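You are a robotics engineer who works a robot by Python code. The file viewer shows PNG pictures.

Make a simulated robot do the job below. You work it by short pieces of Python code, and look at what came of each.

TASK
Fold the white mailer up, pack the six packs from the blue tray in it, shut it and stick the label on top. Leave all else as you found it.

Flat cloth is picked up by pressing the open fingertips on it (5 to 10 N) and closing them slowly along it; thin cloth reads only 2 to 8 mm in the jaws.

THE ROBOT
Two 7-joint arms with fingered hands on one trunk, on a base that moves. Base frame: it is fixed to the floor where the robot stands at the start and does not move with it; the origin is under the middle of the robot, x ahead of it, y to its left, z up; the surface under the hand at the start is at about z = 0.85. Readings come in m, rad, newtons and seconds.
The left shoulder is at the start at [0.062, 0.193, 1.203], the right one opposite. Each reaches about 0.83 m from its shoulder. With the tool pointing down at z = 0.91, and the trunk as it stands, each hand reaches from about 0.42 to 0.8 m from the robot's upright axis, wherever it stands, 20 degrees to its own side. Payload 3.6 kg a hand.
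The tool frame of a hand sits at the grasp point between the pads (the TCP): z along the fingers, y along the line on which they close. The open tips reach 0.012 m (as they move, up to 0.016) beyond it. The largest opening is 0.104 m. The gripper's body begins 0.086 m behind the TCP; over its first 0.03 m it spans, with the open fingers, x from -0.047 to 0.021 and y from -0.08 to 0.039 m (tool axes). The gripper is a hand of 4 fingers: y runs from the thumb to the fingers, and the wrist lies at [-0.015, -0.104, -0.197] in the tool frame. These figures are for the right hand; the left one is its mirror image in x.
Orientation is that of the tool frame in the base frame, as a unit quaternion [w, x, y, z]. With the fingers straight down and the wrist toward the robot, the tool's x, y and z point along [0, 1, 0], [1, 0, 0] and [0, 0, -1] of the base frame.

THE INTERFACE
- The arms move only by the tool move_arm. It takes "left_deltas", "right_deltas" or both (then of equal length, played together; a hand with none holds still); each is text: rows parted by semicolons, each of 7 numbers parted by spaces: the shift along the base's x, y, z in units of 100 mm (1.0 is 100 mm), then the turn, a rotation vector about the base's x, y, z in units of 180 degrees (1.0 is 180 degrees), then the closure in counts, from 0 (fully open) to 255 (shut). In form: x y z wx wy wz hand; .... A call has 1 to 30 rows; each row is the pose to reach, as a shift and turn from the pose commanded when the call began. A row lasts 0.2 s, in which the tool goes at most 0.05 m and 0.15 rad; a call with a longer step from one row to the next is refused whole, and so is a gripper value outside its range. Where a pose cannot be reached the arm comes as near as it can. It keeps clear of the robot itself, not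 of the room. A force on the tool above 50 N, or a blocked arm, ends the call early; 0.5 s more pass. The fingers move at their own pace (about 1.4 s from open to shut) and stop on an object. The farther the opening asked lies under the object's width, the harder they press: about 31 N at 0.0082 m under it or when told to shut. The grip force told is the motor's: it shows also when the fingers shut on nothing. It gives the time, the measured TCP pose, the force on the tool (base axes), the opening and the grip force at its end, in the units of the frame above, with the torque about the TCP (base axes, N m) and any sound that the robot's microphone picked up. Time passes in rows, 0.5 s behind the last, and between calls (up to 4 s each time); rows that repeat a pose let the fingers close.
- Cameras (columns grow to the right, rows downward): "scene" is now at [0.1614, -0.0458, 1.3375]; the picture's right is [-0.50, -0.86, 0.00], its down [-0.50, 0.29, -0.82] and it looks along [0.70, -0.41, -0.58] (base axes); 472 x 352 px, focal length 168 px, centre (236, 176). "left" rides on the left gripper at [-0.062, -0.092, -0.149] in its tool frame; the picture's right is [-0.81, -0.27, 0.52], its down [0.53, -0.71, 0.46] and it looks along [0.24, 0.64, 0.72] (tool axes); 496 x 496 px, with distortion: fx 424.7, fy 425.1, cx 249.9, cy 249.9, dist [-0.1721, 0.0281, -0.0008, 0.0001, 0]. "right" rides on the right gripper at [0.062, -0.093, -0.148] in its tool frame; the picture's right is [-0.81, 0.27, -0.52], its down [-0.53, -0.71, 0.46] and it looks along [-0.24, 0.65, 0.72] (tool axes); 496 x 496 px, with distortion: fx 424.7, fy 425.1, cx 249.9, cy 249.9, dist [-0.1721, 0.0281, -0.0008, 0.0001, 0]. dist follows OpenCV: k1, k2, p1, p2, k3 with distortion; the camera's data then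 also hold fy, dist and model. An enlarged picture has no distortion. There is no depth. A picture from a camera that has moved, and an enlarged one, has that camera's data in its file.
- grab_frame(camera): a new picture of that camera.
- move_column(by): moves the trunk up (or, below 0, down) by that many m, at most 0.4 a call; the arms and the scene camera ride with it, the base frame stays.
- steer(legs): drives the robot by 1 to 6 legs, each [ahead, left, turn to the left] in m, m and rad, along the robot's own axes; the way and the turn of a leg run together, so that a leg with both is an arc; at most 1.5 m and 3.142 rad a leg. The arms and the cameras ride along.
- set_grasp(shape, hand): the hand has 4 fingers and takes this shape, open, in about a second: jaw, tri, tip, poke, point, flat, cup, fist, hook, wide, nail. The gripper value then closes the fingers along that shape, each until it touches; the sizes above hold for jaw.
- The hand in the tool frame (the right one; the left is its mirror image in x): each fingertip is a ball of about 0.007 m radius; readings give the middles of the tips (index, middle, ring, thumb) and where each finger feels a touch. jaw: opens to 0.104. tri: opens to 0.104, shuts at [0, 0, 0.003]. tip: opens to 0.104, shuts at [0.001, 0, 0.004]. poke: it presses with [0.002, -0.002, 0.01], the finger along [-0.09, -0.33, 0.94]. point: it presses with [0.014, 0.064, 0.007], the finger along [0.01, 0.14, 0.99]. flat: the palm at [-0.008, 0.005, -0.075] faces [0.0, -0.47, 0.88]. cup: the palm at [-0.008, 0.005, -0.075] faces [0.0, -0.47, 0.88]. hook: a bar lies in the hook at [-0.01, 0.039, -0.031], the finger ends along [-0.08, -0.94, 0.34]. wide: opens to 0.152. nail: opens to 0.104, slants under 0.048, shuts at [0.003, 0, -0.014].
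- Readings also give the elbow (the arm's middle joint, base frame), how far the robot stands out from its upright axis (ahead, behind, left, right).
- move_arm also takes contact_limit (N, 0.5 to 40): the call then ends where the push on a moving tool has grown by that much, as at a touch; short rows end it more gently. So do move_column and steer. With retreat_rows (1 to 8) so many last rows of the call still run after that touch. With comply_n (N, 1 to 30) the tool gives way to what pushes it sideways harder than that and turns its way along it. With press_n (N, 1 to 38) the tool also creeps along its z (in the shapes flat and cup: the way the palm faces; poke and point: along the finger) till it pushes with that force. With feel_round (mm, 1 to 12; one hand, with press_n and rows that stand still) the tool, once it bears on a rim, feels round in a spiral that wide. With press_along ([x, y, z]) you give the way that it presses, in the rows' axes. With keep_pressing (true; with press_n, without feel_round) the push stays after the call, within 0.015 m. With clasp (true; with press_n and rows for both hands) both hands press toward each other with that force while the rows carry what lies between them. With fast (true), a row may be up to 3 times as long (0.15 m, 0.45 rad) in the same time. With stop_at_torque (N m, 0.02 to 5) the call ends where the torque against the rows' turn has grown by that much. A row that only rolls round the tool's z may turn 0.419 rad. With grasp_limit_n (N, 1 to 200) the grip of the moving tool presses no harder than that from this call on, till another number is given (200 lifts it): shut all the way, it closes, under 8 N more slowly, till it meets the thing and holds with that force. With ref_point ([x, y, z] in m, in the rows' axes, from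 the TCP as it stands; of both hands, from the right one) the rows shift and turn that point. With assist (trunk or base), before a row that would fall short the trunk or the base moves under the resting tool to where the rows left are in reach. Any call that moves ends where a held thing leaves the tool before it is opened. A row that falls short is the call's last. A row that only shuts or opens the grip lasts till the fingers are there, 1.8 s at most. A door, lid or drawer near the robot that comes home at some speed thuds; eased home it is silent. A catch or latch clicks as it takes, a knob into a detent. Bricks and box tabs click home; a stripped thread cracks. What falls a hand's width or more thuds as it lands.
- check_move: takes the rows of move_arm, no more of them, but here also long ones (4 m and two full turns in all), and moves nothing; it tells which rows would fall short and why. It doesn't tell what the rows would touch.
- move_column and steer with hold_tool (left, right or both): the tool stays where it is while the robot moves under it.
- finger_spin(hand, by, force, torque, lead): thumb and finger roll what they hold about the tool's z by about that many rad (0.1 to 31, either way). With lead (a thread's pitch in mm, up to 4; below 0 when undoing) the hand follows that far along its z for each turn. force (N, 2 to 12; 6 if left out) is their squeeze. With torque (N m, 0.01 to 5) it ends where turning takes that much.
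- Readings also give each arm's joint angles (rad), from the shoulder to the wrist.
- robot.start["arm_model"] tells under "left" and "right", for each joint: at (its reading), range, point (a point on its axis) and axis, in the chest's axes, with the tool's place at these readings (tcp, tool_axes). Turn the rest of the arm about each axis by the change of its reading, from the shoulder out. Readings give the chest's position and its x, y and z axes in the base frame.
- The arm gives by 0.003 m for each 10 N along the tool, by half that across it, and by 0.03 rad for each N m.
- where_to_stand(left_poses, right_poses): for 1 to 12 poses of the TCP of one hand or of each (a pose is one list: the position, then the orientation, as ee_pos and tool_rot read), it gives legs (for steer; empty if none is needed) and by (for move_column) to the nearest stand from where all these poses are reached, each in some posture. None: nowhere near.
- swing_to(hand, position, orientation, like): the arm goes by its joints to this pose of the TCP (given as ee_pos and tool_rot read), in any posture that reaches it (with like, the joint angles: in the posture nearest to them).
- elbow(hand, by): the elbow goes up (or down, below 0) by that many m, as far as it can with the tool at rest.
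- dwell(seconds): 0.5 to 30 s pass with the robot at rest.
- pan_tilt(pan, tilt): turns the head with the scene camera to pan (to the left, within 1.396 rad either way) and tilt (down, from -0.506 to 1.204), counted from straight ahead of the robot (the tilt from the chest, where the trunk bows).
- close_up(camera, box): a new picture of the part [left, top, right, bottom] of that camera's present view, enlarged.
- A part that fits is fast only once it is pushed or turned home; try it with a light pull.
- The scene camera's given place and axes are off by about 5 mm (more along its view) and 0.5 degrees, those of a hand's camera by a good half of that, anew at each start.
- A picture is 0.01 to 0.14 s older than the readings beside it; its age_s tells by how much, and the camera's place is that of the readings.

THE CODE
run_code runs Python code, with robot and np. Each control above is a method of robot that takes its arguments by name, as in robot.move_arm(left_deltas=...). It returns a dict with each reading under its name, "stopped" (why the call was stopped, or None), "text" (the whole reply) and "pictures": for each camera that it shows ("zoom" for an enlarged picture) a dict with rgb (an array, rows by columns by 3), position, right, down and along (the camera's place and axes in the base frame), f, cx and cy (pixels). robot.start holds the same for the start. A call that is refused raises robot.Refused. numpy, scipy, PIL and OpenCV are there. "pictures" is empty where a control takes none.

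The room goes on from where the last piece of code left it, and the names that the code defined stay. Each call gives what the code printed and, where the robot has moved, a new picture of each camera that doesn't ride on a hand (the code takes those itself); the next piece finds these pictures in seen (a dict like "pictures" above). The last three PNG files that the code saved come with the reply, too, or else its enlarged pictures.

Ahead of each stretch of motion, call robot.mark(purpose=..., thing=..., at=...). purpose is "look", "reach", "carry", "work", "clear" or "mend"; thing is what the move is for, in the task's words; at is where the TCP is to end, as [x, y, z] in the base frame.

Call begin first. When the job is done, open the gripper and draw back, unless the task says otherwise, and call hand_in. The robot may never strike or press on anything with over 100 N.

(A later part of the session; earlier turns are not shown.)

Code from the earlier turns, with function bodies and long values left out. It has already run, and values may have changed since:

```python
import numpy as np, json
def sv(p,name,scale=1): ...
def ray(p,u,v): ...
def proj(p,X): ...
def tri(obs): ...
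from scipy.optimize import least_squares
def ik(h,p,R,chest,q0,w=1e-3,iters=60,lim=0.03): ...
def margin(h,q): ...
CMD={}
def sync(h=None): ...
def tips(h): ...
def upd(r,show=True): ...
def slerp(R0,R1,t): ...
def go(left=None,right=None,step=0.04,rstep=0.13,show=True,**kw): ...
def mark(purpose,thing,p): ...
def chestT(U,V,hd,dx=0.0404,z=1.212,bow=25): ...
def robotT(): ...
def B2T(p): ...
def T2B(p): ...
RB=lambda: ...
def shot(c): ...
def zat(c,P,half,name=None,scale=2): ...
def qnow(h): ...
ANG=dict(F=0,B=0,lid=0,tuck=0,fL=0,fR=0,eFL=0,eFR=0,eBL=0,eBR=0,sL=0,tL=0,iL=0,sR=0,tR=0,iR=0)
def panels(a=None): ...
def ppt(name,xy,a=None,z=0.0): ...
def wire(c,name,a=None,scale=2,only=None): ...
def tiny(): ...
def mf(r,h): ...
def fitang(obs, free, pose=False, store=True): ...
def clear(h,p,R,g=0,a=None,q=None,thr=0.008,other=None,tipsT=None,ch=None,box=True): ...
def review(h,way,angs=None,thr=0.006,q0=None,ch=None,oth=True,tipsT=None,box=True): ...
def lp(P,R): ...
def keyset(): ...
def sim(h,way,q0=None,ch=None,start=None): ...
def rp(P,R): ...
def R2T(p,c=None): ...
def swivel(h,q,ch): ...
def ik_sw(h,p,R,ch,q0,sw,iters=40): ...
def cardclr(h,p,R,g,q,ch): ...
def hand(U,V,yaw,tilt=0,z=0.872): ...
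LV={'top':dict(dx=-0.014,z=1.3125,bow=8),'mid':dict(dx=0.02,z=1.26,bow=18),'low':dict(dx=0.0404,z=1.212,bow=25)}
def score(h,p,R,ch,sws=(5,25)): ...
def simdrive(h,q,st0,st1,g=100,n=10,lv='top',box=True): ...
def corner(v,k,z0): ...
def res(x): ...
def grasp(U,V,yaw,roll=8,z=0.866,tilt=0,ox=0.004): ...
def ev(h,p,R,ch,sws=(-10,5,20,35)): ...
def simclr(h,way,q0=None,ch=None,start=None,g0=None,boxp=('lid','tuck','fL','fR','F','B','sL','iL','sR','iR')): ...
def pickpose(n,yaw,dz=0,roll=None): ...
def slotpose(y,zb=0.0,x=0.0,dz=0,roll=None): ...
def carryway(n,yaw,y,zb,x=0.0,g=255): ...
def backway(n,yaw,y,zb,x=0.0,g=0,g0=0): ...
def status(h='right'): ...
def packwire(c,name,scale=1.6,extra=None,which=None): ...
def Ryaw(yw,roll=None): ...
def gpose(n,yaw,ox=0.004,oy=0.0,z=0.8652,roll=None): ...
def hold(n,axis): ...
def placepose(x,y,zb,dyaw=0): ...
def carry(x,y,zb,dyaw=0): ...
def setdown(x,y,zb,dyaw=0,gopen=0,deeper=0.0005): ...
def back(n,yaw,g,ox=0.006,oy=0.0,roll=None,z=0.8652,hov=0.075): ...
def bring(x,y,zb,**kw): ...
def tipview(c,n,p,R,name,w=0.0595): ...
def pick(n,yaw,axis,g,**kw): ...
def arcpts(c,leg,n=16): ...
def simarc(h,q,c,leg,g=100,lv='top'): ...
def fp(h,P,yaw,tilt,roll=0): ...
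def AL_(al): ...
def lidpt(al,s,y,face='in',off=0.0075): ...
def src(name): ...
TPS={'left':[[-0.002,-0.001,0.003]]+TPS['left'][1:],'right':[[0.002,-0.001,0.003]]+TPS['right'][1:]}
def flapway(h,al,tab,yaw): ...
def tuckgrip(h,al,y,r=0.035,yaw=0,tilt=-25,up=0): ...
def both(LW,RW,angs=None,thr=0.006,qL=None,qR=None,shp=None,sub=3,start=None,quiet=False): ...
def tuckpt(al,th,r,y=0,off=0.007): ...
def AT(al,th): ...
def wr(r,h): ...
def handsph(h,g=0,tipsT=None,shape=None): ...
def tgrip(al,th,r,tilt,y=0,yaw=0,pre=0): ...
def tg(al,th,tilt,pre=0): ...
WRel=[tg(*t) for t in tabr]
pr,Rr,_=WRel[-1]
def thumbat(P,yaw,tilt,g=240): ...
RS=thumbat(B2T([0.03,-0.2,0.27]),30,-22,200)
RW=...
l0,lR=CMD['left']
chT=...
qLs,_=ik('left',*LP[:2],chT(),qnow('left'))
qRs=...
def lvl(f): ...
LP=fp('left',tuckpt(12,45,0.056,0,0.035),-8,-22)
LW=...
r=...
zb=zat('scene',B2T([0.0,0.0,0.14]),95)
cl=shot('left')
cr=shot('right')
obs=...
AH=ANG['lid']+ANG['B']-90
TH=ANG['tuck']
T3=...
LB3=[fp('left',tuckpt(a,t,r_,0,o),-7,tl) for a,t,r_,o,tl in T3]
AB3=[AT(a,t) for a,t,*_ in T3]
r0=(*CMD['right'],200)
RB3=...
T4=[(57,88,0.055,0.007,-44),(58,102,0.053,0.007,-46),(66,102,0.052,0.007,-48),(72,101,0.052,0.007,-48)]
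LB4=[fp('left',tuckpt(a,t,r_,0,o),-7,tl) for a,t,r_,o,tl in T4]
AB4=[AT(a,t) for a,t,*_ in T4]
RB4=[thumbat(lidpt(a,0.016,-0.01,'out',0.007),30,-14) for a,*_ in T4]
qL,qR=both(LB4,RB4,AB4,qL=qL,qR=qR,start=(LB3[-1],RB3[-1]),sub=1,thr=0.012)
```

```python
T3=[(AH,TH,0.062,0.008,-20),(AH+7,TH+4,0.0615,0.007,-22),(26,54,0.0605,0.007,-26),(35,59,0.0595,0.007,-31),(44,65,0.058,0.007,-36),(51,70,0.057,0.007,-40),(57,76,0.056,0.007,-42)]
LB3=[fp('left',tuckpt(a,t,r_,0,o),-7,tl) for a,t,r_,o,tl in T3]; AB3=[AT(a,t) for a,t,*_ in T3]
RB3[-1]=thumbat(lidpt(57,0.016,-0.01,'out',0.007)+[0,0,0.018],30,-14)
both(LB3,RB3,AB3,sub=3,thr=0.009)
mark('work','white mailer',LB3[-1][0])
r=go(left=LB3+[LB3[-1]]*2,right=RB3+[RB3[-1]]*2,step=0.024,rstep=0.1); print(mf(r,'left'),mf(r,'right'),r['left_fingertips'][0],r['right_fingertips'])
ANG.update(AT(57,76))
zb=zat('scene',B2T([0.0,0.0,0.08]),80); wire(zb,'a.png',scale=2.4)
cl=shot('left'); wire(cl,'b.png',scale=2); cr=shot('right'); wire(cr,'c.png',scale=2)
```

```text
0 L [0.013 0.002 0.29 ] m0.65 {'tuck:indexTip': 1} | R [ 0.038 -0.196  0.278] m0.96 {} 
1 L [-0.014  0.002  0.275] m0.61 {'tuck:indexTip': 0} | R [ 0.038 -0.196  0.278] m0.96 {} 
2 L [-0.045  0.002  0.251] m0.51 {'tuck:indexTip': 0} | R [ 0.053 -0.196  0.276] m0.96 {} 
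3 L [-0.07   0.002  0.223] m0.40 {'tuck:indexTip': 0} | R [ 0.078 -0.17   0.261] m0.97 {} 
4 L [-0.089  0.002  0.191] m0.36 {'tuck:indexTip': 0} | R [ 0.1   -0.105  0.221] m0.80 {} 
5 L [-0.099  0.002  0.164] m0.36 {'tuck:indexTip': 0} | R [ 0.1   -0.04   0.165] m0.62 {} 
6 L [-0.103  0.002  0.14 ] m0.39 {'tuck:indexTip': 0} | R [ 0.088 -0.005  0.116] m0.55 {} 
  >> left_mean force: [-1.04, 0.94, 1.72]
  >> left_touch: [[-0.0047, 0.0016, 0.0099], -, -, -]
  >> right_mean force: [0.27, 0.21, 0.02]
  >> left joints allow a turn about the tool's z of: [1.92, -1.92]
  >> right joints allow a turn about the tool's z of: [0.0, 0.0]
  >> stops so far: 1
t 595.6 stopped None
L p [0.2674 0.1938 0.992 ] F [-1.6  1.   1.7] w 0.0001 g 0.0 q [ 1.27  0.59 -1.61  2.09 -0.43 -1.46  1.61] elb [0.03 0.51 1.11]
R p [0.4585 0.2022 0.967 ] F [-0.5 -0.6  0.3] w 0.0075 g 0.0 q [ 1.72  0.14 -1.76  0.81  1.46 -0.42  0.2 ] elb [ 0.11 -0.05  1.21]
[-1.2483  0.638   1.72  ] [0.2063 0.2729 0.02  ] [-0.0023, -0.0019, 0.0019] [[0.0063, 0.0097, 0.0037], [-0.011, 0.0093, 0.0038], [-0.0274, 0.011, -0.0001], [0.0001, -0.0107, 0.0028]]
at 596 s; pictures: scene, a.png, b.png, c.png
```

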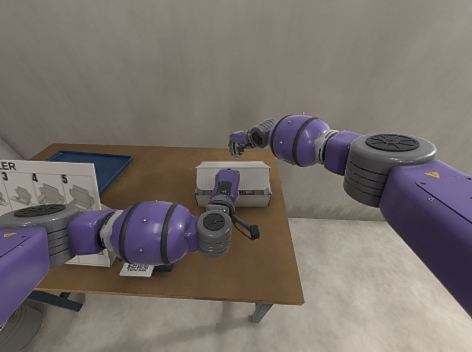

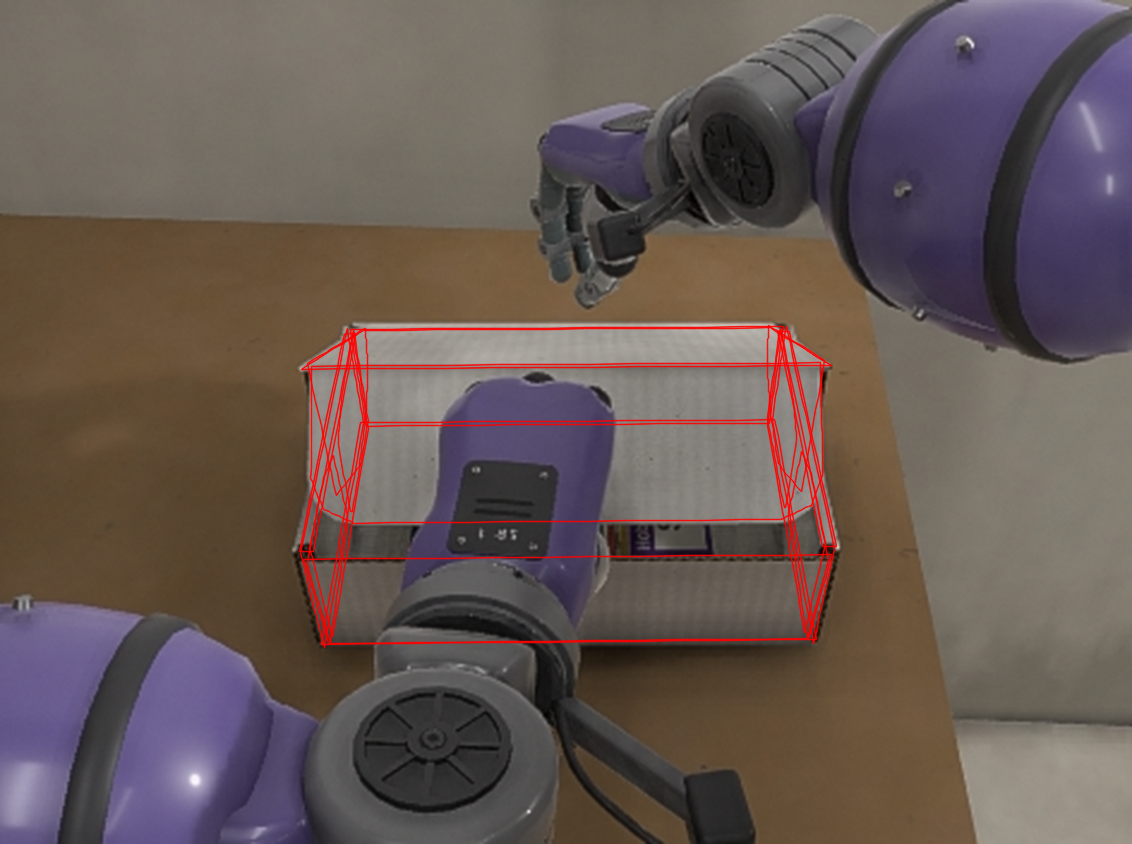

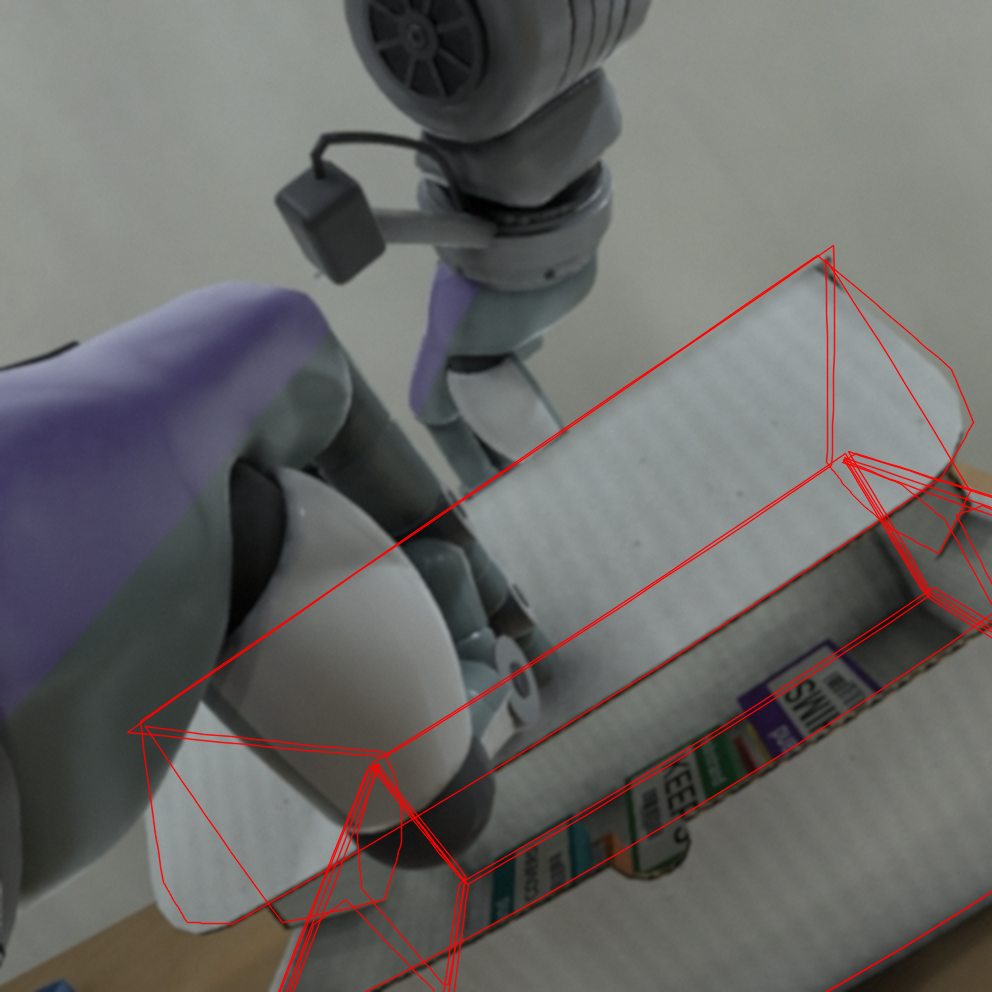

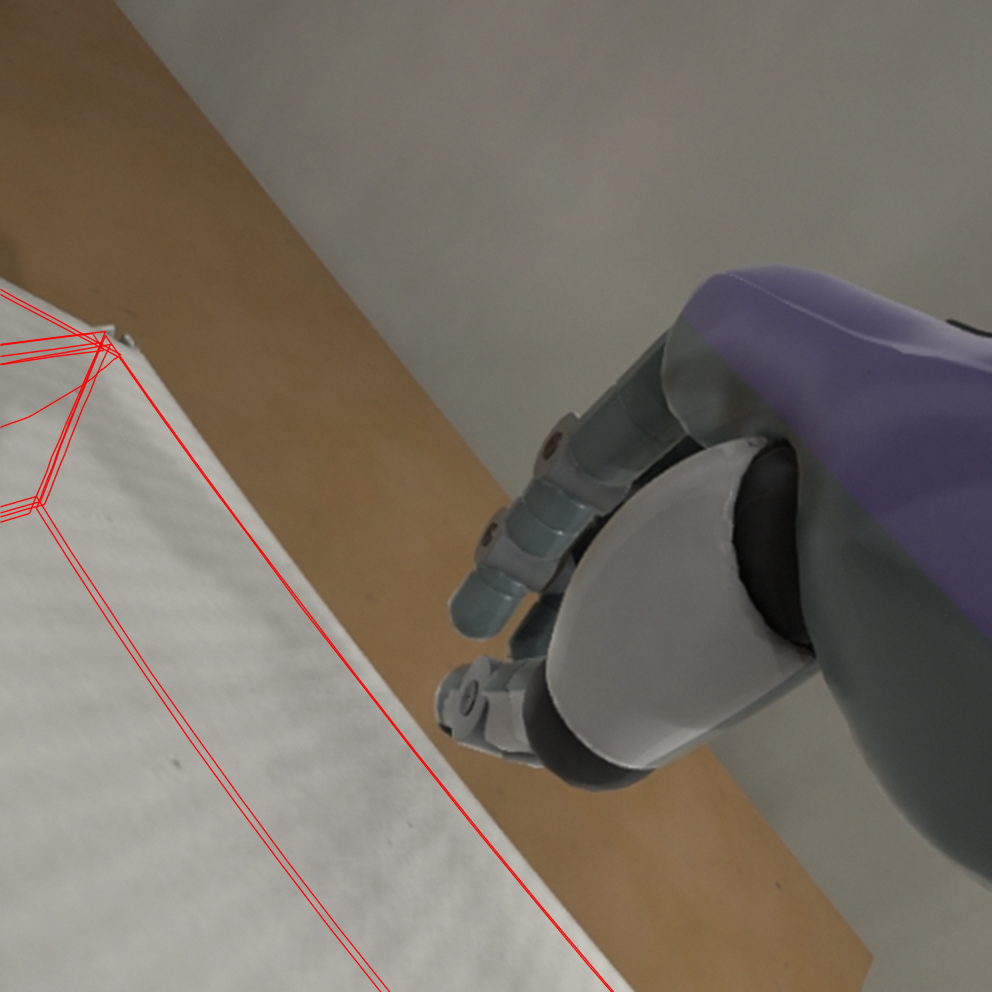

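```python
Bp=thumbat(lidpt(57,0.018,-0.008,'out',0.007)+[0,0,0.002],30,-14)
mark('work','white mailer',Bp[0])
r=go(right=[Bp],step=0.01,show=False)
r=go(right=[Bp]*6,press_n=8,press_along=[0,0,-1],keep_pressing=True); print(mf(r,'left'),mf(r,'right'),r['left_fingertips'][0],r['right_fingertips'],T2B(tips('right')[3]))
zb=zat('scene',B2T([0.0,0.0,0.08]),80); wire(zb,'a.png',scale=2.4)
cl=shot('left'); wire(cl,'b.png',scale=2); cr=shot('right'); wire(cr,'c.png',scale=2)
```

```text
>> left_mean force: [-2.15, 0.1, 1.29]
  >> left_touch: [[-0.0052, 0.0049, 0.0105], -, -, -]
  >> right_mean force: [1.08, -0.57, 6.67]
  >> right_still pressing with: 8
  >> right_touch: [-, -, -, [0.0028, -0.0108, 0.0124]]
  >> right joints allow a turn about the tool's z of: [0.0, 0.0]
  >> stops so far: 1
t 598.1 stopped None
L p [0.2664 0.1953 0.9923] F [-1.3 -1.4  1.7] w 0.0001 g 0.1 q [ 1.27  0.59 -1.61  2.09 -0.43 -1.46  1.61] elb [0.02 0.51 1.1 ]
R p [0.4568 0.2054 0.952 ] F [ 2.3 -0.6  9.9] w 0.0064 g 0.1 q [ 1.68  0.13 -1.75  0.77  1.46 -0.4   0.17] elb [ 0.11 -0.04  1.2 ]
[-2.1023 -0.4613  1.29  ] [ 1.1909 -0.2703  6.67  ] [-0.0025, 0.0006, 0.0041] [[0.0063, 0.0097, 0.0037], [-0.011, 0.0093, 0.0038], [-0.0274, 0.011, -0.0001], [-0.0005, -0.0084, 0.0033]] [ 0.0786 -0.0057  0.0937]
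at 598 s; pictures: scene, a.png, b.png, c.png
```

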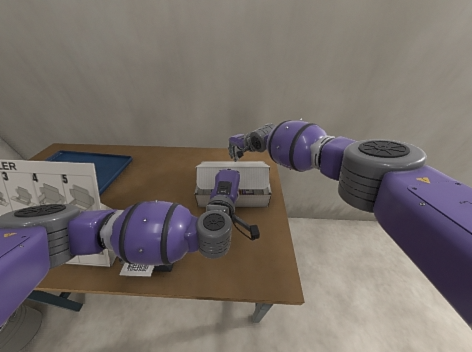

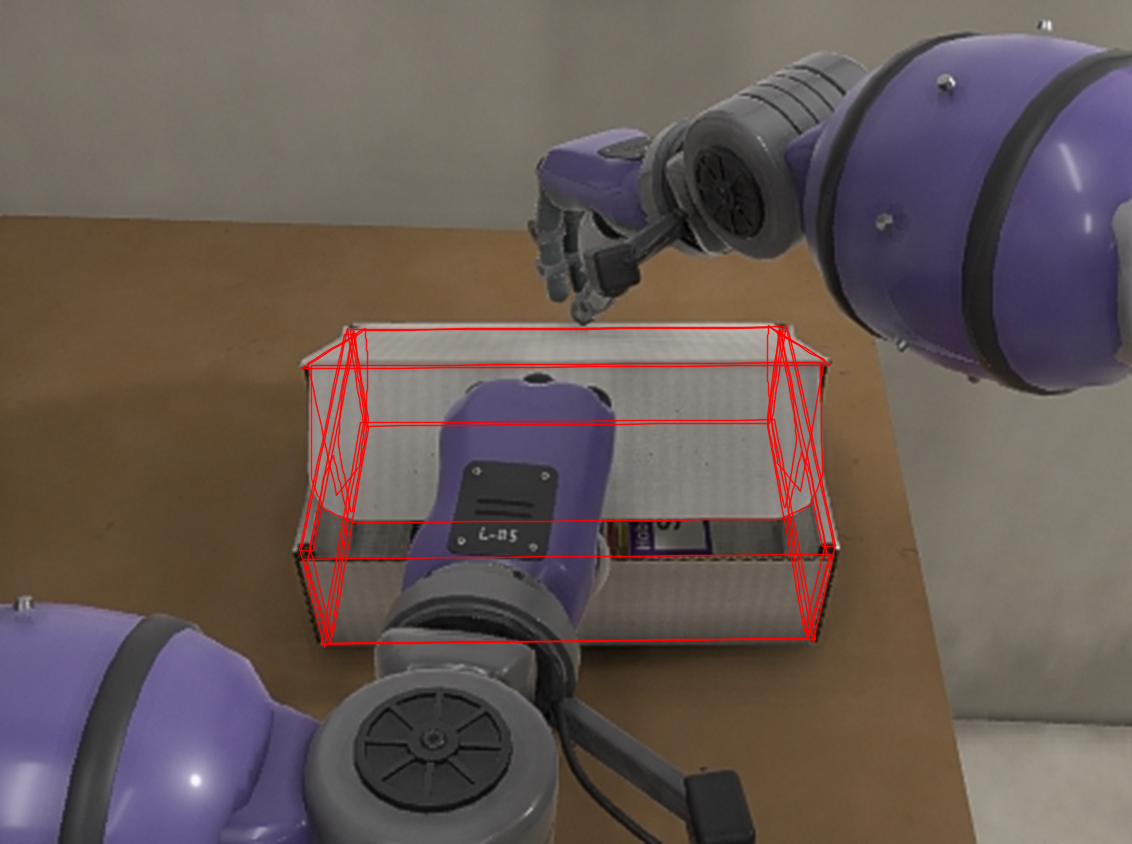

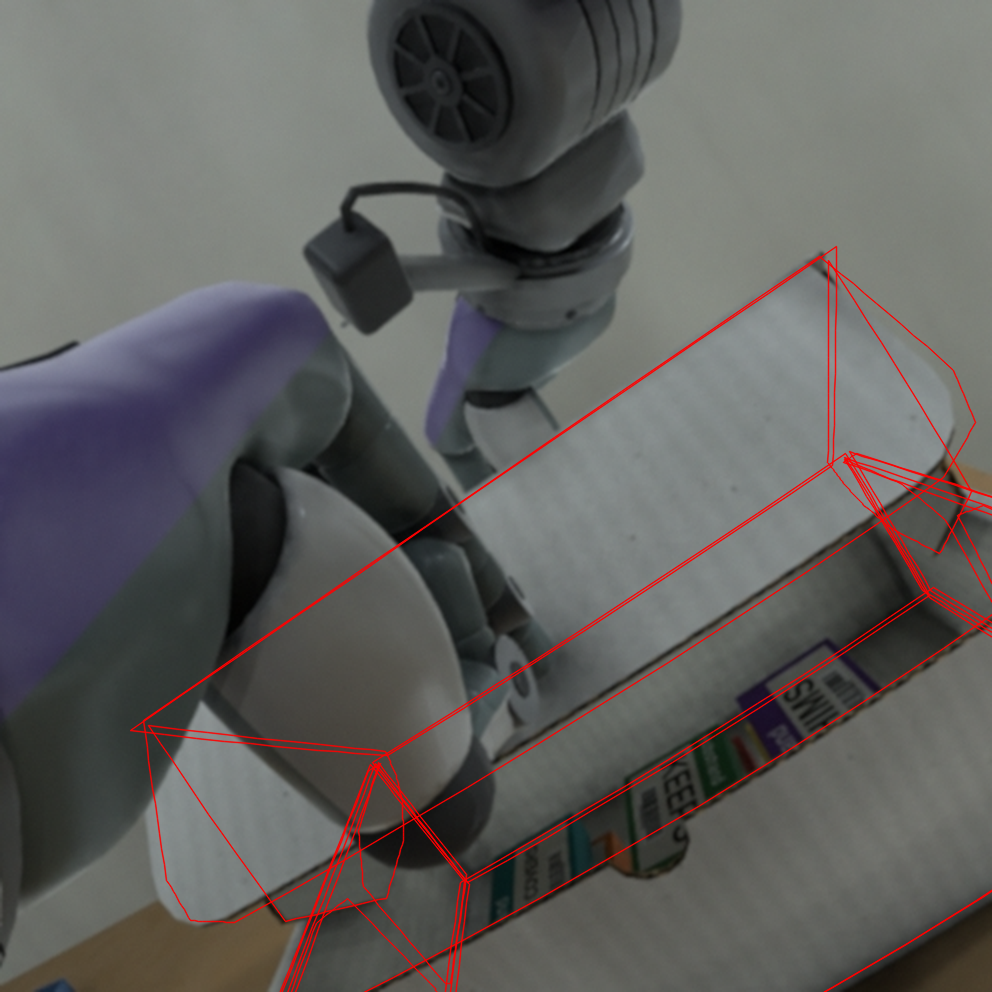

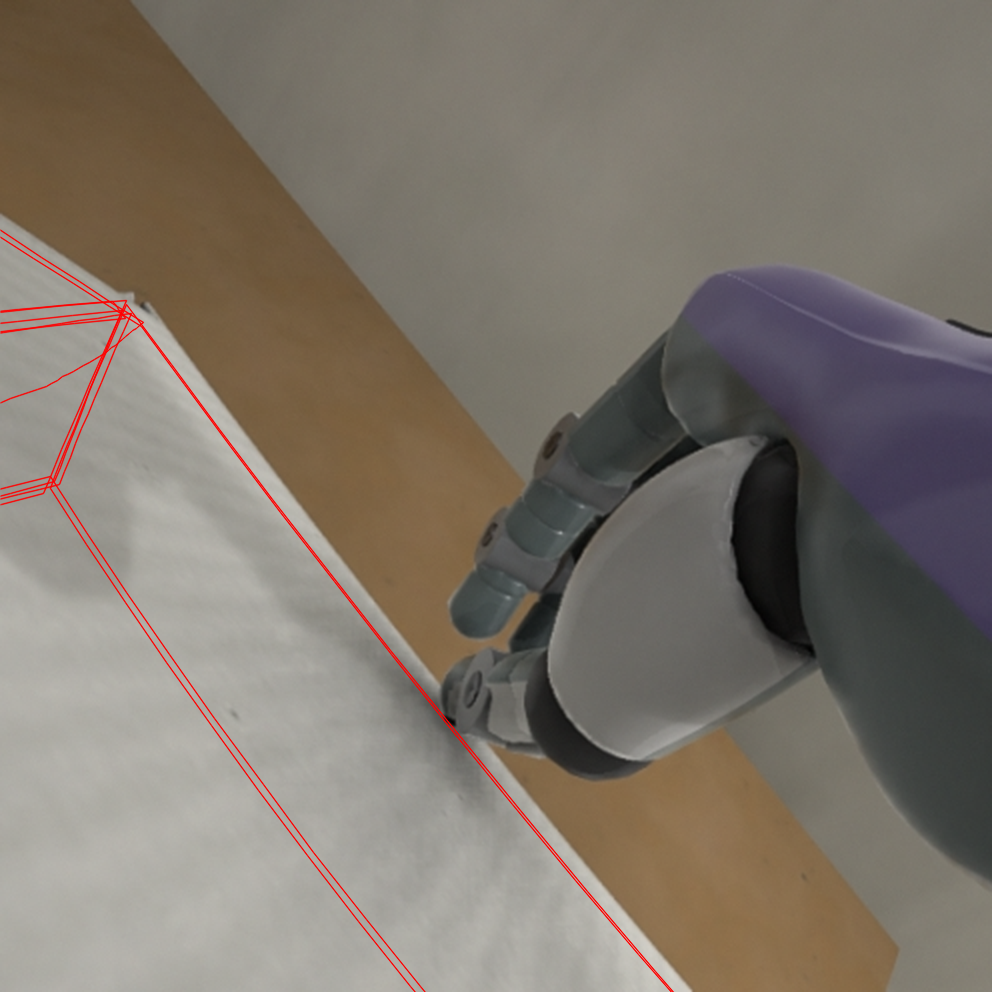

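```python
T4=[(57,85,0.0555,0.007,-44),(58,94,0.0545,0.007,-45),(60,103,0.0535,0.007,-47)]
LB4=[fp('left',tuckpt(a,t,r_,0,o),-7,tl) for a,t,r_,o,tl in T4]
mark('work','white mailer',LB4[-1][0])
r=go(left=LB4+[LB4[-1]]*2,step=0.008); print(mf(r,'left'),mf(r,'right'),r['left_fingertips'][0],T2B(tips('right')[3]))
ANG.update(AT(60,103))
zb=zat('scene',B2T([0.0,0.0,0.08]),80); wire(zb,'a.png',scale=2.4)
cl=shot('left'); wire(cl,'b.png',scale=2); sv(cl,'c.png',2)
```

```text
>> left_mean force: [-4.16, 0.44, 0.85]
  >> left_touch: [[-0.0047, 0.0022, 0.0102], -, -, -]
  >> right_mean force: [5.15, -0.59, 7.91]
  >> right_still pressing with: 8
  >> right_touch: [-, -, -, [0.0026, -0.0147, 0.0124]]
  >> left joints allow a turn about the tool's z of: [1.92, -2.443]
  >> stops so far: 1
t 599.8 stopped None
L p [0.2841 0.1977 0.9684] F [-4.  -0.9  2. ] w 0.0001 g 0.1 q [ 1.22  0.57 -1.64  1.96 -0.6  -1.38  1.72] elb [0.01 0.5  1.09]
R p [0.4586 0.2051 0.9536] F [4.9 1.  7.7] w 0.0067 g 0.1 q [ 1.68  0.13 -1.76  0.77  1.45 -0.4   0.17] elb [ 0.11 -0.04  1.2 ]
[-4.1317 -0.6545  0.85  ] [5.1267 0.7665 7.91  ] [-0.0023, -0.0018, 0.0019] [ 0.0778 -0.007   0.0953]
at 600 s; pictures: scene, a.png, b.png, c.png
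```

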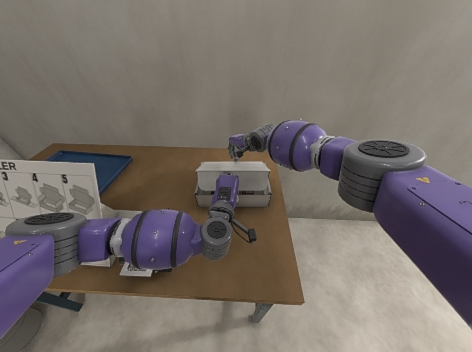

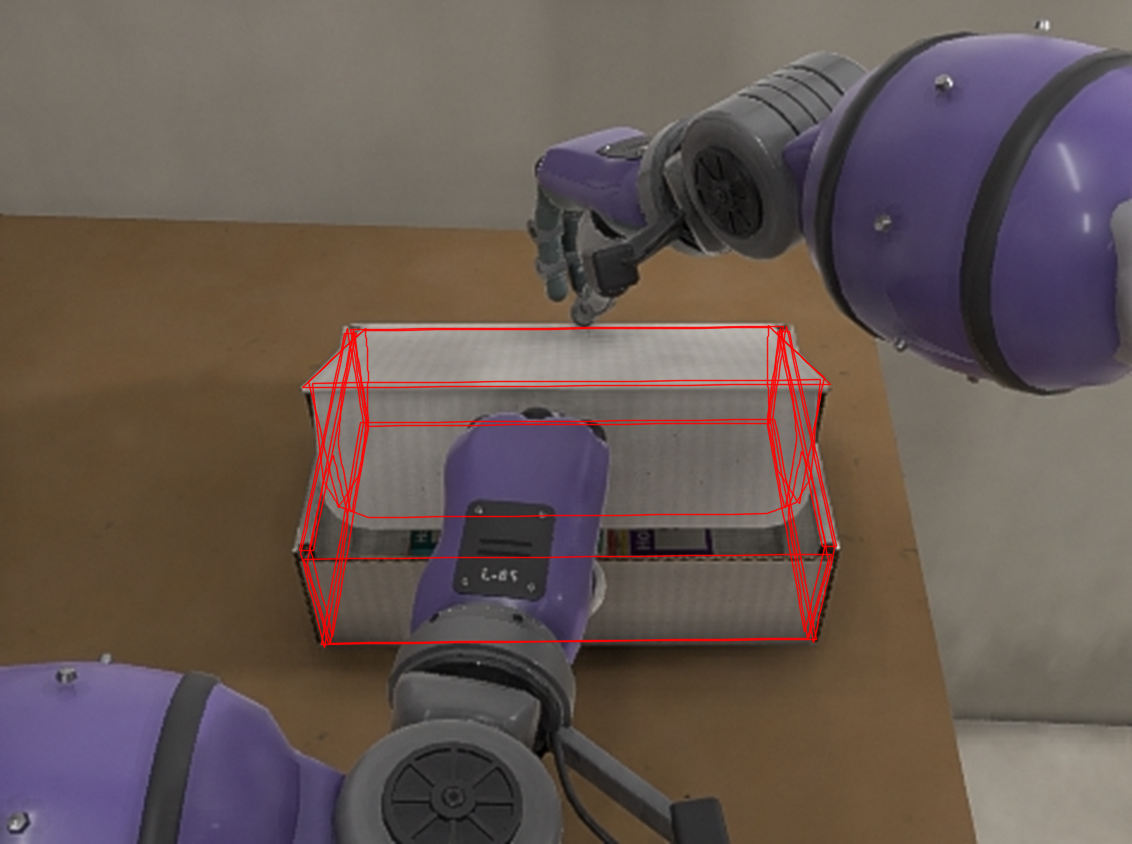

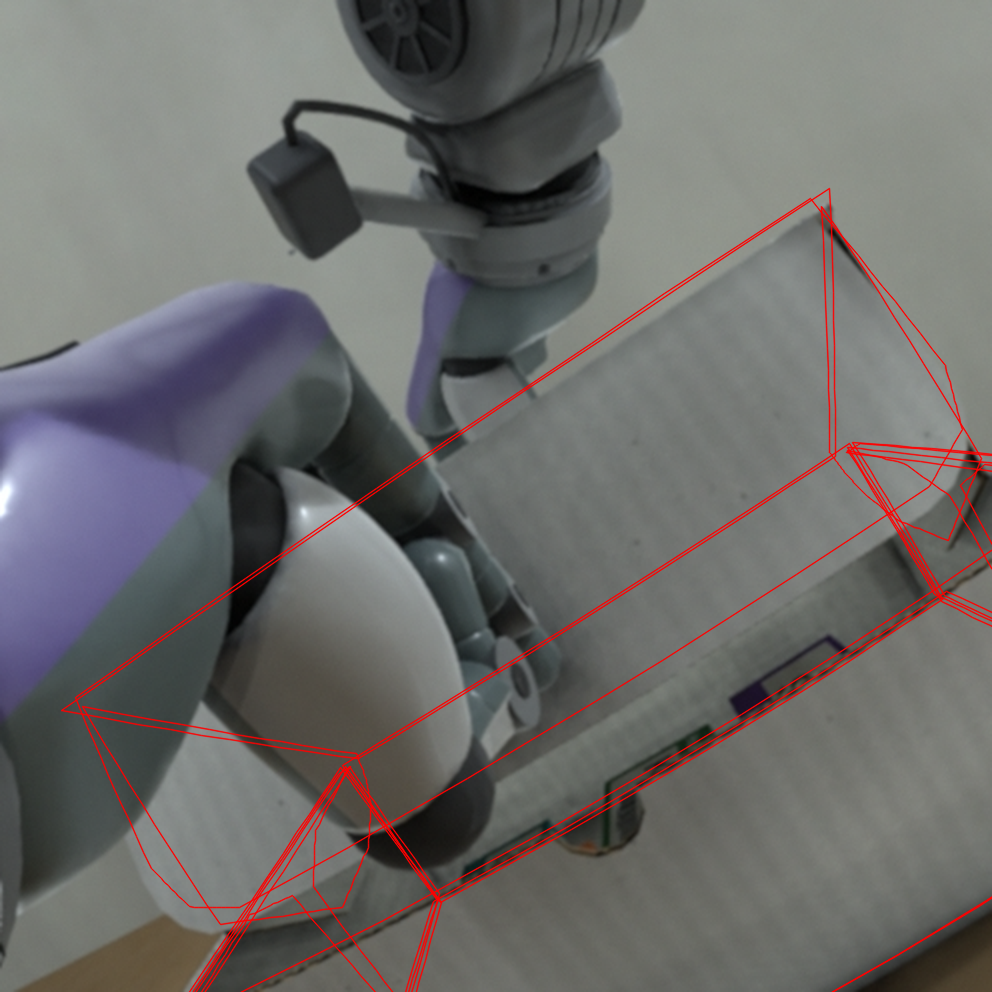

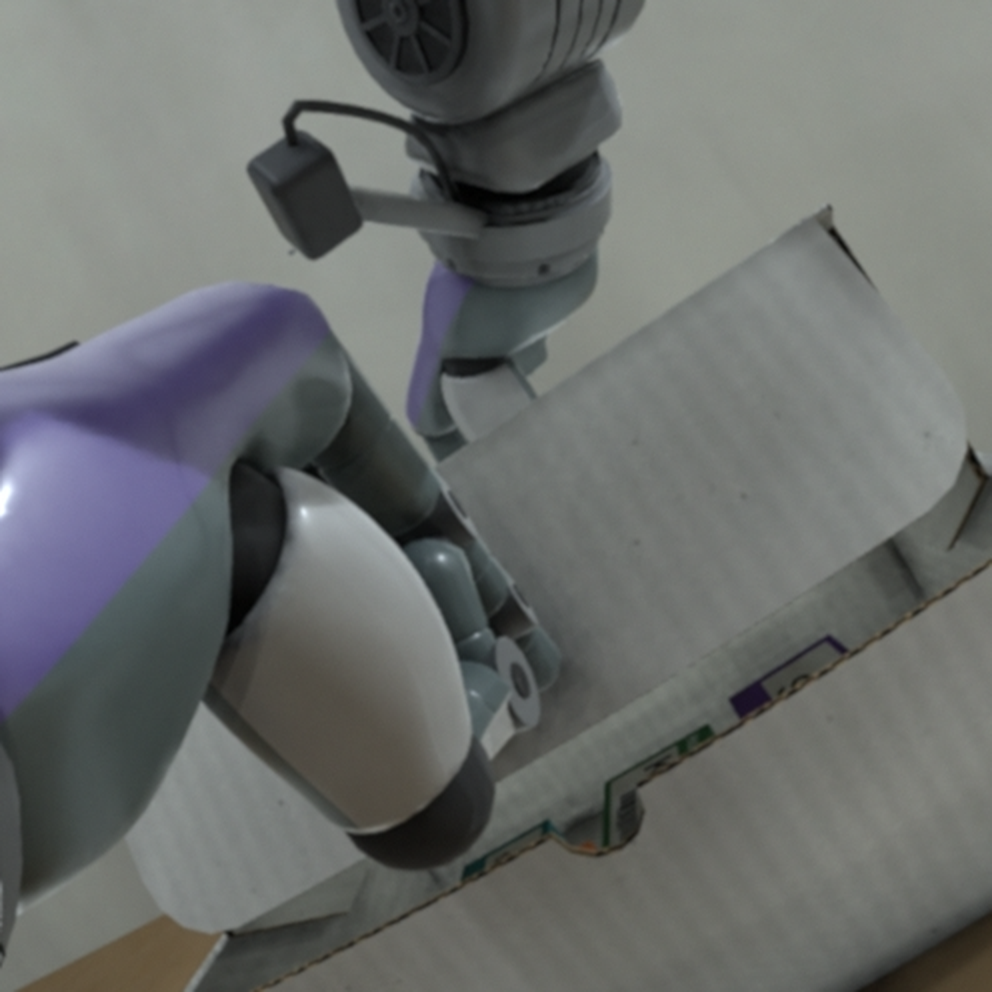

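```python
def linefit(obs,free):
    # obs: cam,u,v,scale,panel,x,z  (a line along y)
    def f(v):
        a=dict(zip(free,v)); o=[]
        for c,u,w,s,pn,x,z in obs:
            P=proj(c,np.array([ppt(pn,(x,y),a,z) for y in np.linspace(-0.13,0.13,53)]))*s; d=np.linalg.norm(P-[u,w],axis=1); i=min(d.argmin(),51)
            e=P[i+1]-P[i]; e/=np.linalg.norm(e); q=np.array([u,w])-P[i]; o.append(e[0]*q[1]-e[1]*q[0])
        return np.array(o)
    s=least_squares(f,[ANG[k] for k in free]); print(dict(zip(free,s.x.round(1))),f(s.x).round(1)); ANG.update(dict(zip(free,map(float,s.x))))
obs=[(zb,700,527,2.4,'tuck',.4074,-0.003),(zb,380,529,2.4,'tuck',.4074,-0.003),(cl,720,647,2,'tuck',.4074,-0.003),(cl,330,872,2,'tuck',.4074,-0.003),(zb,700,558,2.4,'F',-.1652,-0.0015),(cl,780,692,2,'F',-.1652,-0.0015),(cl,350,945,2,'F',-.1652,-0.0015)]
fitang([(cl,828,212,2,'lid',(.338,-.1254),0),(zb,303,388,2.4,'lid',(.338,.1254),0),(zb,831,385,2.4,'lid',(.338,-.1254),0)],['lid'])
linefit(obs,['tuck','F']); AH=ANG['lid']+ANG['B']-90
Hh=T2B(ppt('lid',(.1652,0))); tp=T2B(ppt('tuck',(.4074,0),None,-0.003)); fw=T2B(ppt('F',(-.1652,0)))
print(AH,'tip',tp.round(4),'radius',np.linalg.norm(tp-Hh).round(4),'wall inner top',fw.round(4),np.linalg.norm(fw-Hh).round(4))
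M=panels()['tuck'][0]; locL=(T2B(tips('left')[0])-M[:3,3])@M[:3,:3]-[.335,0,0]; print('L tip in tuck',locL.round(4))
X,e_=tri([(cl,600,856,2),(cl,600,856,2)]) if False else (None,None)
for uv in((548,825),(640,793),(603,856)):
    o,d=ray(cl,uv[0]/2,uv[1]/2); o=T2B(o); d=d@RB(); t=(-0.094-o[0])/d[0]; print('notch',(o+t*d).round(4))
wire(cl,'b.png',scale=2,only=['tuck','F','lid'])
```

```text
{'lid': 60.9}  res px [38.8  8.6  7.3]
{'tuck': np.float64(100.6), 'F': np.float64(84.9)} [ -6.8  -6.  -22.1 -14.7   0.6   2.4  -3.1]
59.88102608962157 tip [-0.0844 -0.      0.0945] radius 0.1728 wall inner top [-0.0922 -0.      0.0768] 0.1796
L tip in tuck [ 0.0564 -0.0006 -0.0127]
notch [-0.094   0.0125  0.0785]
notch [-0.094  -0.0082  0.0743]
notch [-0.094   0.0064  0.0659]
at 600 s; pictures: b.png
```

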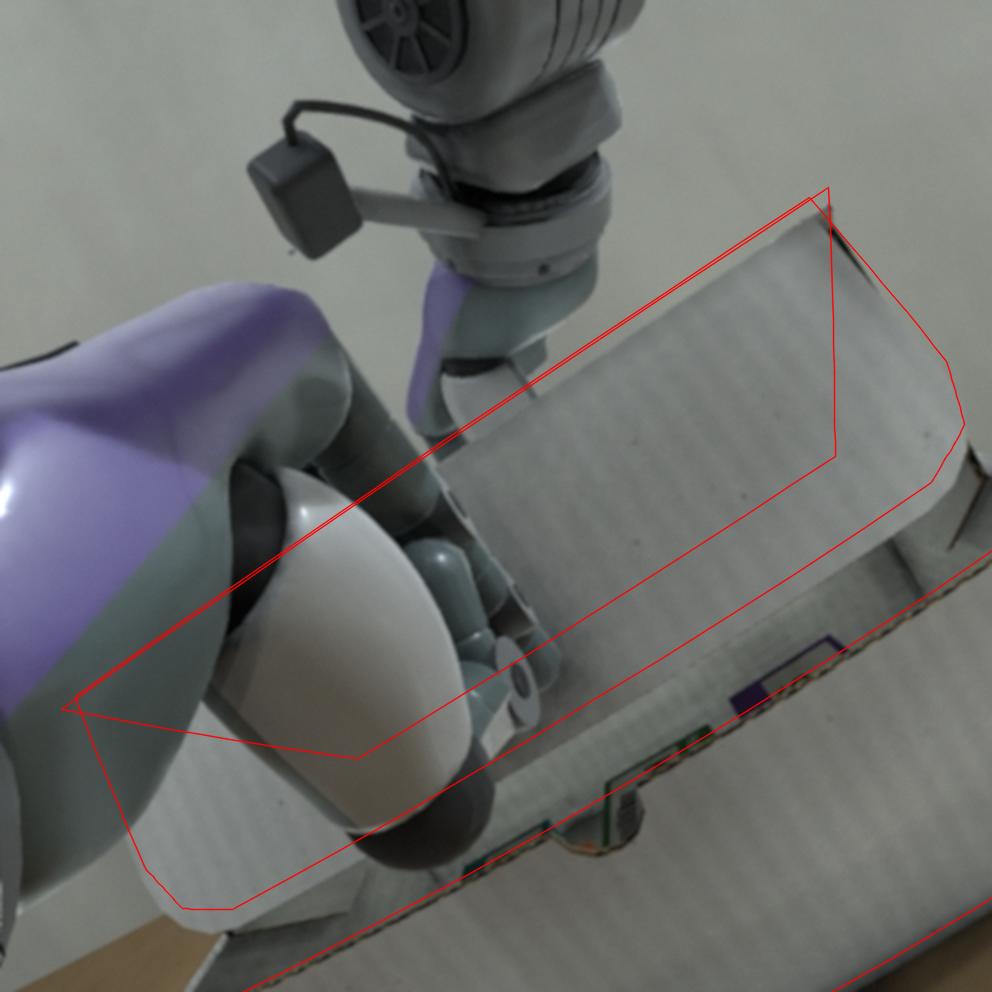

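```python
obs2=obs+[(cl,700,288,2,'tuck',.335,-0.003),(cl,480,440,2,'tuck',.335,-0.003),(zb,700,387,2.4,'tuck',.335,-0.003)]
linefit(obs2,['lid','tuck','F']); AH=ANG['lid']+ANG['B']-90
tp=T2B(ppt('tuck',(.4074,0),None,-0.003)); print(AH,tp.round(4),np.linalg.norm(tp-Hh).round(4))
M=panels()['tuck'][0]; print('L tip in tuck',((T2B(tips('left')[0])-M[:3,3])@M[:3,:3]-[.335,0,0]).round(4))
p,R=CMD['left']; t0=T2B(p+R@np.array(TPS['left'][0])); v=t0-Hh; D=np.hypot(v[0],v[2]); a0=np.arctan2(v[2],-v[0]); print(t0,D,np.degrees(a0))
W=[fp('left',B2T([Hh[0]-d*np.cos(a),0.001,Hh[2]+d*np.sin(a)]),-7,tl) for d,a,tl in ((D-0.0015,a0*0.75,-48),(D-0.002,a0*0.5,-49),(D-0.002,a0*0.28,-50),(D-0.001,np.radians(1.3),-51))]
review('left',W,[AT(AH+np.degrees(a0)*k,101) for k in(0.25,0.5,0.72,0.89)],thr=0.006)
mark('work','white mailer',W[-1][0])
r=go(left=W+[W[-1]]*2,step=0.006); print(mf(r,'left'),mf(r,'right'),T2B(tips('left')[0]),T2B(tips('right')[3]))
ANG.update(AT(AH+np.degrees(a0)-1.3,100))
zb=zat('scene',B2T([0.0,0.0,0.08]),80); wire(zb,'a.png',scale=2.4,only=['tuck','F','lid'])
cl=shot('left'); wire(cl,'b.png',scale=2,only=['tuck','F','lid'])
```

```text
{'lid': np.float64(62.6), 'tuck': np.float64(101.5), 'F': np.float64(84.9)} [-0.6  0.1  0.4  5.7  0.6  2.4 -3.1 -3.1 -7.   5.7]
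61.50895921560493 [-0.0837  0.      0.0892] 0.1716
L tip in tuck [ 0.0511 -0.0006 -0.0142]
[-0.0827  0.      0.1132] 0.17415856057440654 12.44121192857142
0 [-0.085  0.003  0.106] m0.60  {'tuck:indexTip': -3}
1 [-0.086  0.003  0.096] m0.63  {'tuck:index': 6, 'tuck:indexTip': -3, 'tuck:middleP': 4, 'tuck:middle': 4}
2 [-0.086  0.003  0.088] m0.64  {'F:indexTip': 5, 'lid:middleP': 5, 'lid:middle': 5, 'tuck:index': 5, 'tuck:indexTip': -3, 'tuck:middleP': 3, 'tuck:middle': 3}
3 [-0.088  0.003  0.082] m0.64  {'disp:forearm': 26, 'F:indexTip': 0, 'lid:middleP': 5, 'lid:middle': 5, 'tuck:indexTip': -2, 'tuck:middleP': 3, 'tuck:middle': 3}
  >> left_mean force: [-3.56, -0.06, 0.37]
  >> left_touch: [[-0.005, 0.005, 0.011], -, -, -]
  >> right_mean force: [1.63, 0.56, 7.68]
  >> right_still pressing with: 8
  >> right_touch: [-, -, -, [0.0033, -0.0151, 0.0121]]
  >> left joints allow a turn about the tool's z of: [2.094, -2.618]
  >> stops so far: 1
t 602.3 stopped None
L p [0.2828 0.1983 0.934 ] F [-4.1 -1.   0.3] w 0.0001 g 0.0 q [ 1.15  0.54 -1.69  1.83 -0.76 -1.37  1.84] elb [0.01 0.49 1.07]
R p [0.458  0.2048 0.9518] F [1.  0.4 8. ] w 0.0075 g 0.0 q [ 1.68  0.12 -1.75  0.76  1.46 -0.4   0.17] elb [ 0.11 -0.04  1.2 ]
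[-3.4225 -0.9816  0.37  ] [1.4289 0.9638 7.68  ] [-0.0868  0.0006  0.08  ] [ 0.0763 -0.008   0.0929]
at 602 s; pictures: scene, a.png, b.png
```

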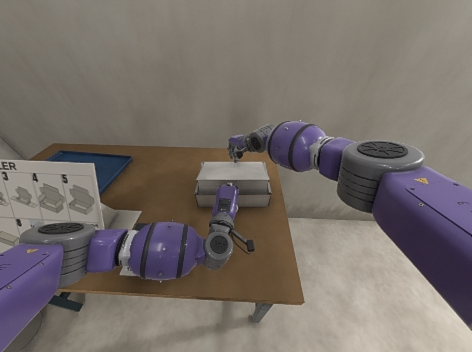

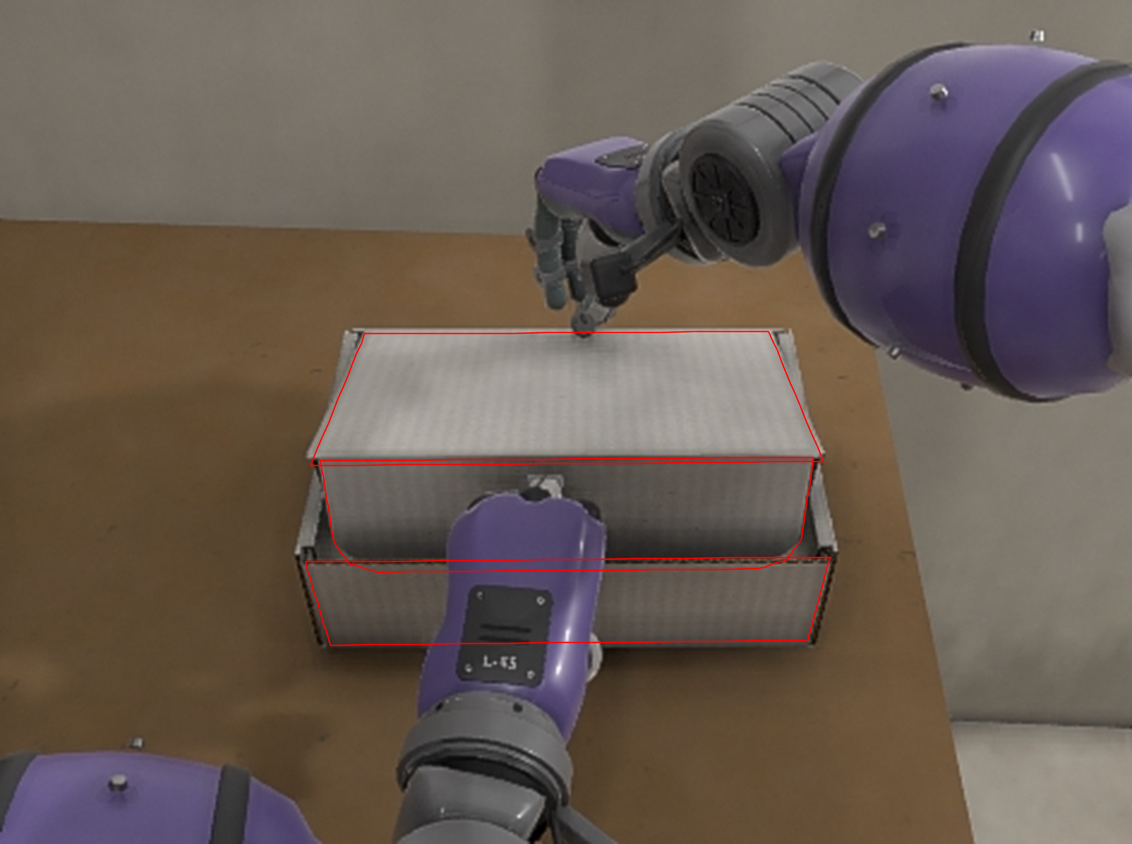

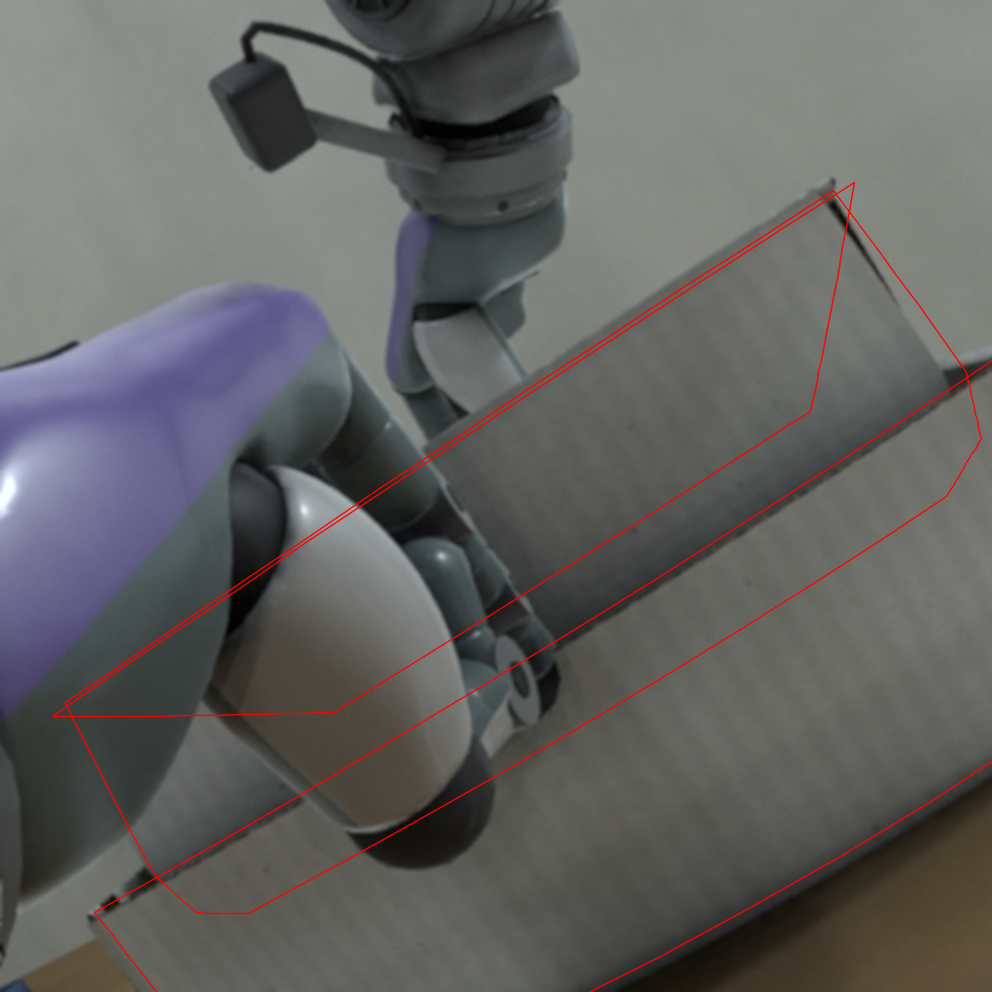

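```python
AH=ANG['lid']+ANG['B']-90; print(AH)
W=[fp('left',B2T([-0.098,0.001,0.084]),-7,-50),fp('left',B2T([-0.11,0.001,0.105]),-7,-45),fp('left',B2T([-0.103,0.001,0.142]),-7,-35),fp('left',B2T([-0.078,0.001,0.152]),-7,-29),fp('left',lidpt(AH,0.15,0.001,'out',0.013),-7,-26)]
review('left',W,[AT(AH,96)]*5,thr=0.01)
W2=[fp('left',lidpt(a,0.15,0.001,'out',0.007),-7,-27) for a in (78,84,89.5)]
review('left',W2,[AT(a,t) for a,t in((78,94),(84,92),(89.5,90))],thr=0.01)
mark('work','white mailer',W2[-1][0])
r=go(left=W,step=0.02,show=False); print(r['stopped'],mf(r,'left'),mf(r,'right'))
ANG.update(AT(AH,96))
zb=zat('scene',B2T([0.0,0.0,0.08]),80); wire(zb,'a.png',scale=2.4,only=['tuck','F','lid'])
cl=shot('left'); wire(cl,'b.png',scale=2,only=['tuck','F','lid'])
```

```text
72.65017114417634
0 [-0.1    0.003  0.086] m0.61  {'F:indexTip': 1, 'tuck:indexTip': 7}
1 [-0.112  0.003  0.107] m0.50  {}
2 [-0.104  0.003  0.144] m0.39  {'other:indexP': 25, 'other:middleP': 22, 'other:middle': 25, 'other:palm': 29}
3 [-0.079  0.003  0.155] m0.46  {'other:indexP': -7, 'other:index': 18, 'other:middleP': -1, 'other:middle': 9, 'other:ringP': 17, 'other:ring': 22, 'other:thumb': 26, 'other:palm': -3}
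4 [-0.052  0.003  0.138] m0.60  {'lid:indexTip': 6, 'other:indexP': -18, 'other:middleP': -4, 'other:middle': 30, 'other:ringP': 17, 'other:thumb': 26, 'other:thenar': 18, 'other:palm': -26}
0 [-0.058  0.003  0.119] m0.60  {'lid:indexTip': 0, 'other:indexP': -3, 'other:middleP': 5, 'other:ringP': 24, 'other:palm': -9}
1 [-0.061  0.003  0.104] m0.62  {'lid:indexTip': 0, 'other:indexP': 12, 'other:middleP': 16, 'other:palm': 6}
2 [-0.063  0.003  0.089] m0.64  {'lid:indexTip': 0, 'other:indexP': 26, 'other:middleP': 29, 'other:palm': 20}
None [-5.1229  4.4222 -1.8   ] [ 7.6598 -3.8442  5.7   ]
at 605 s; pictures: scene, a.png, b.png
```

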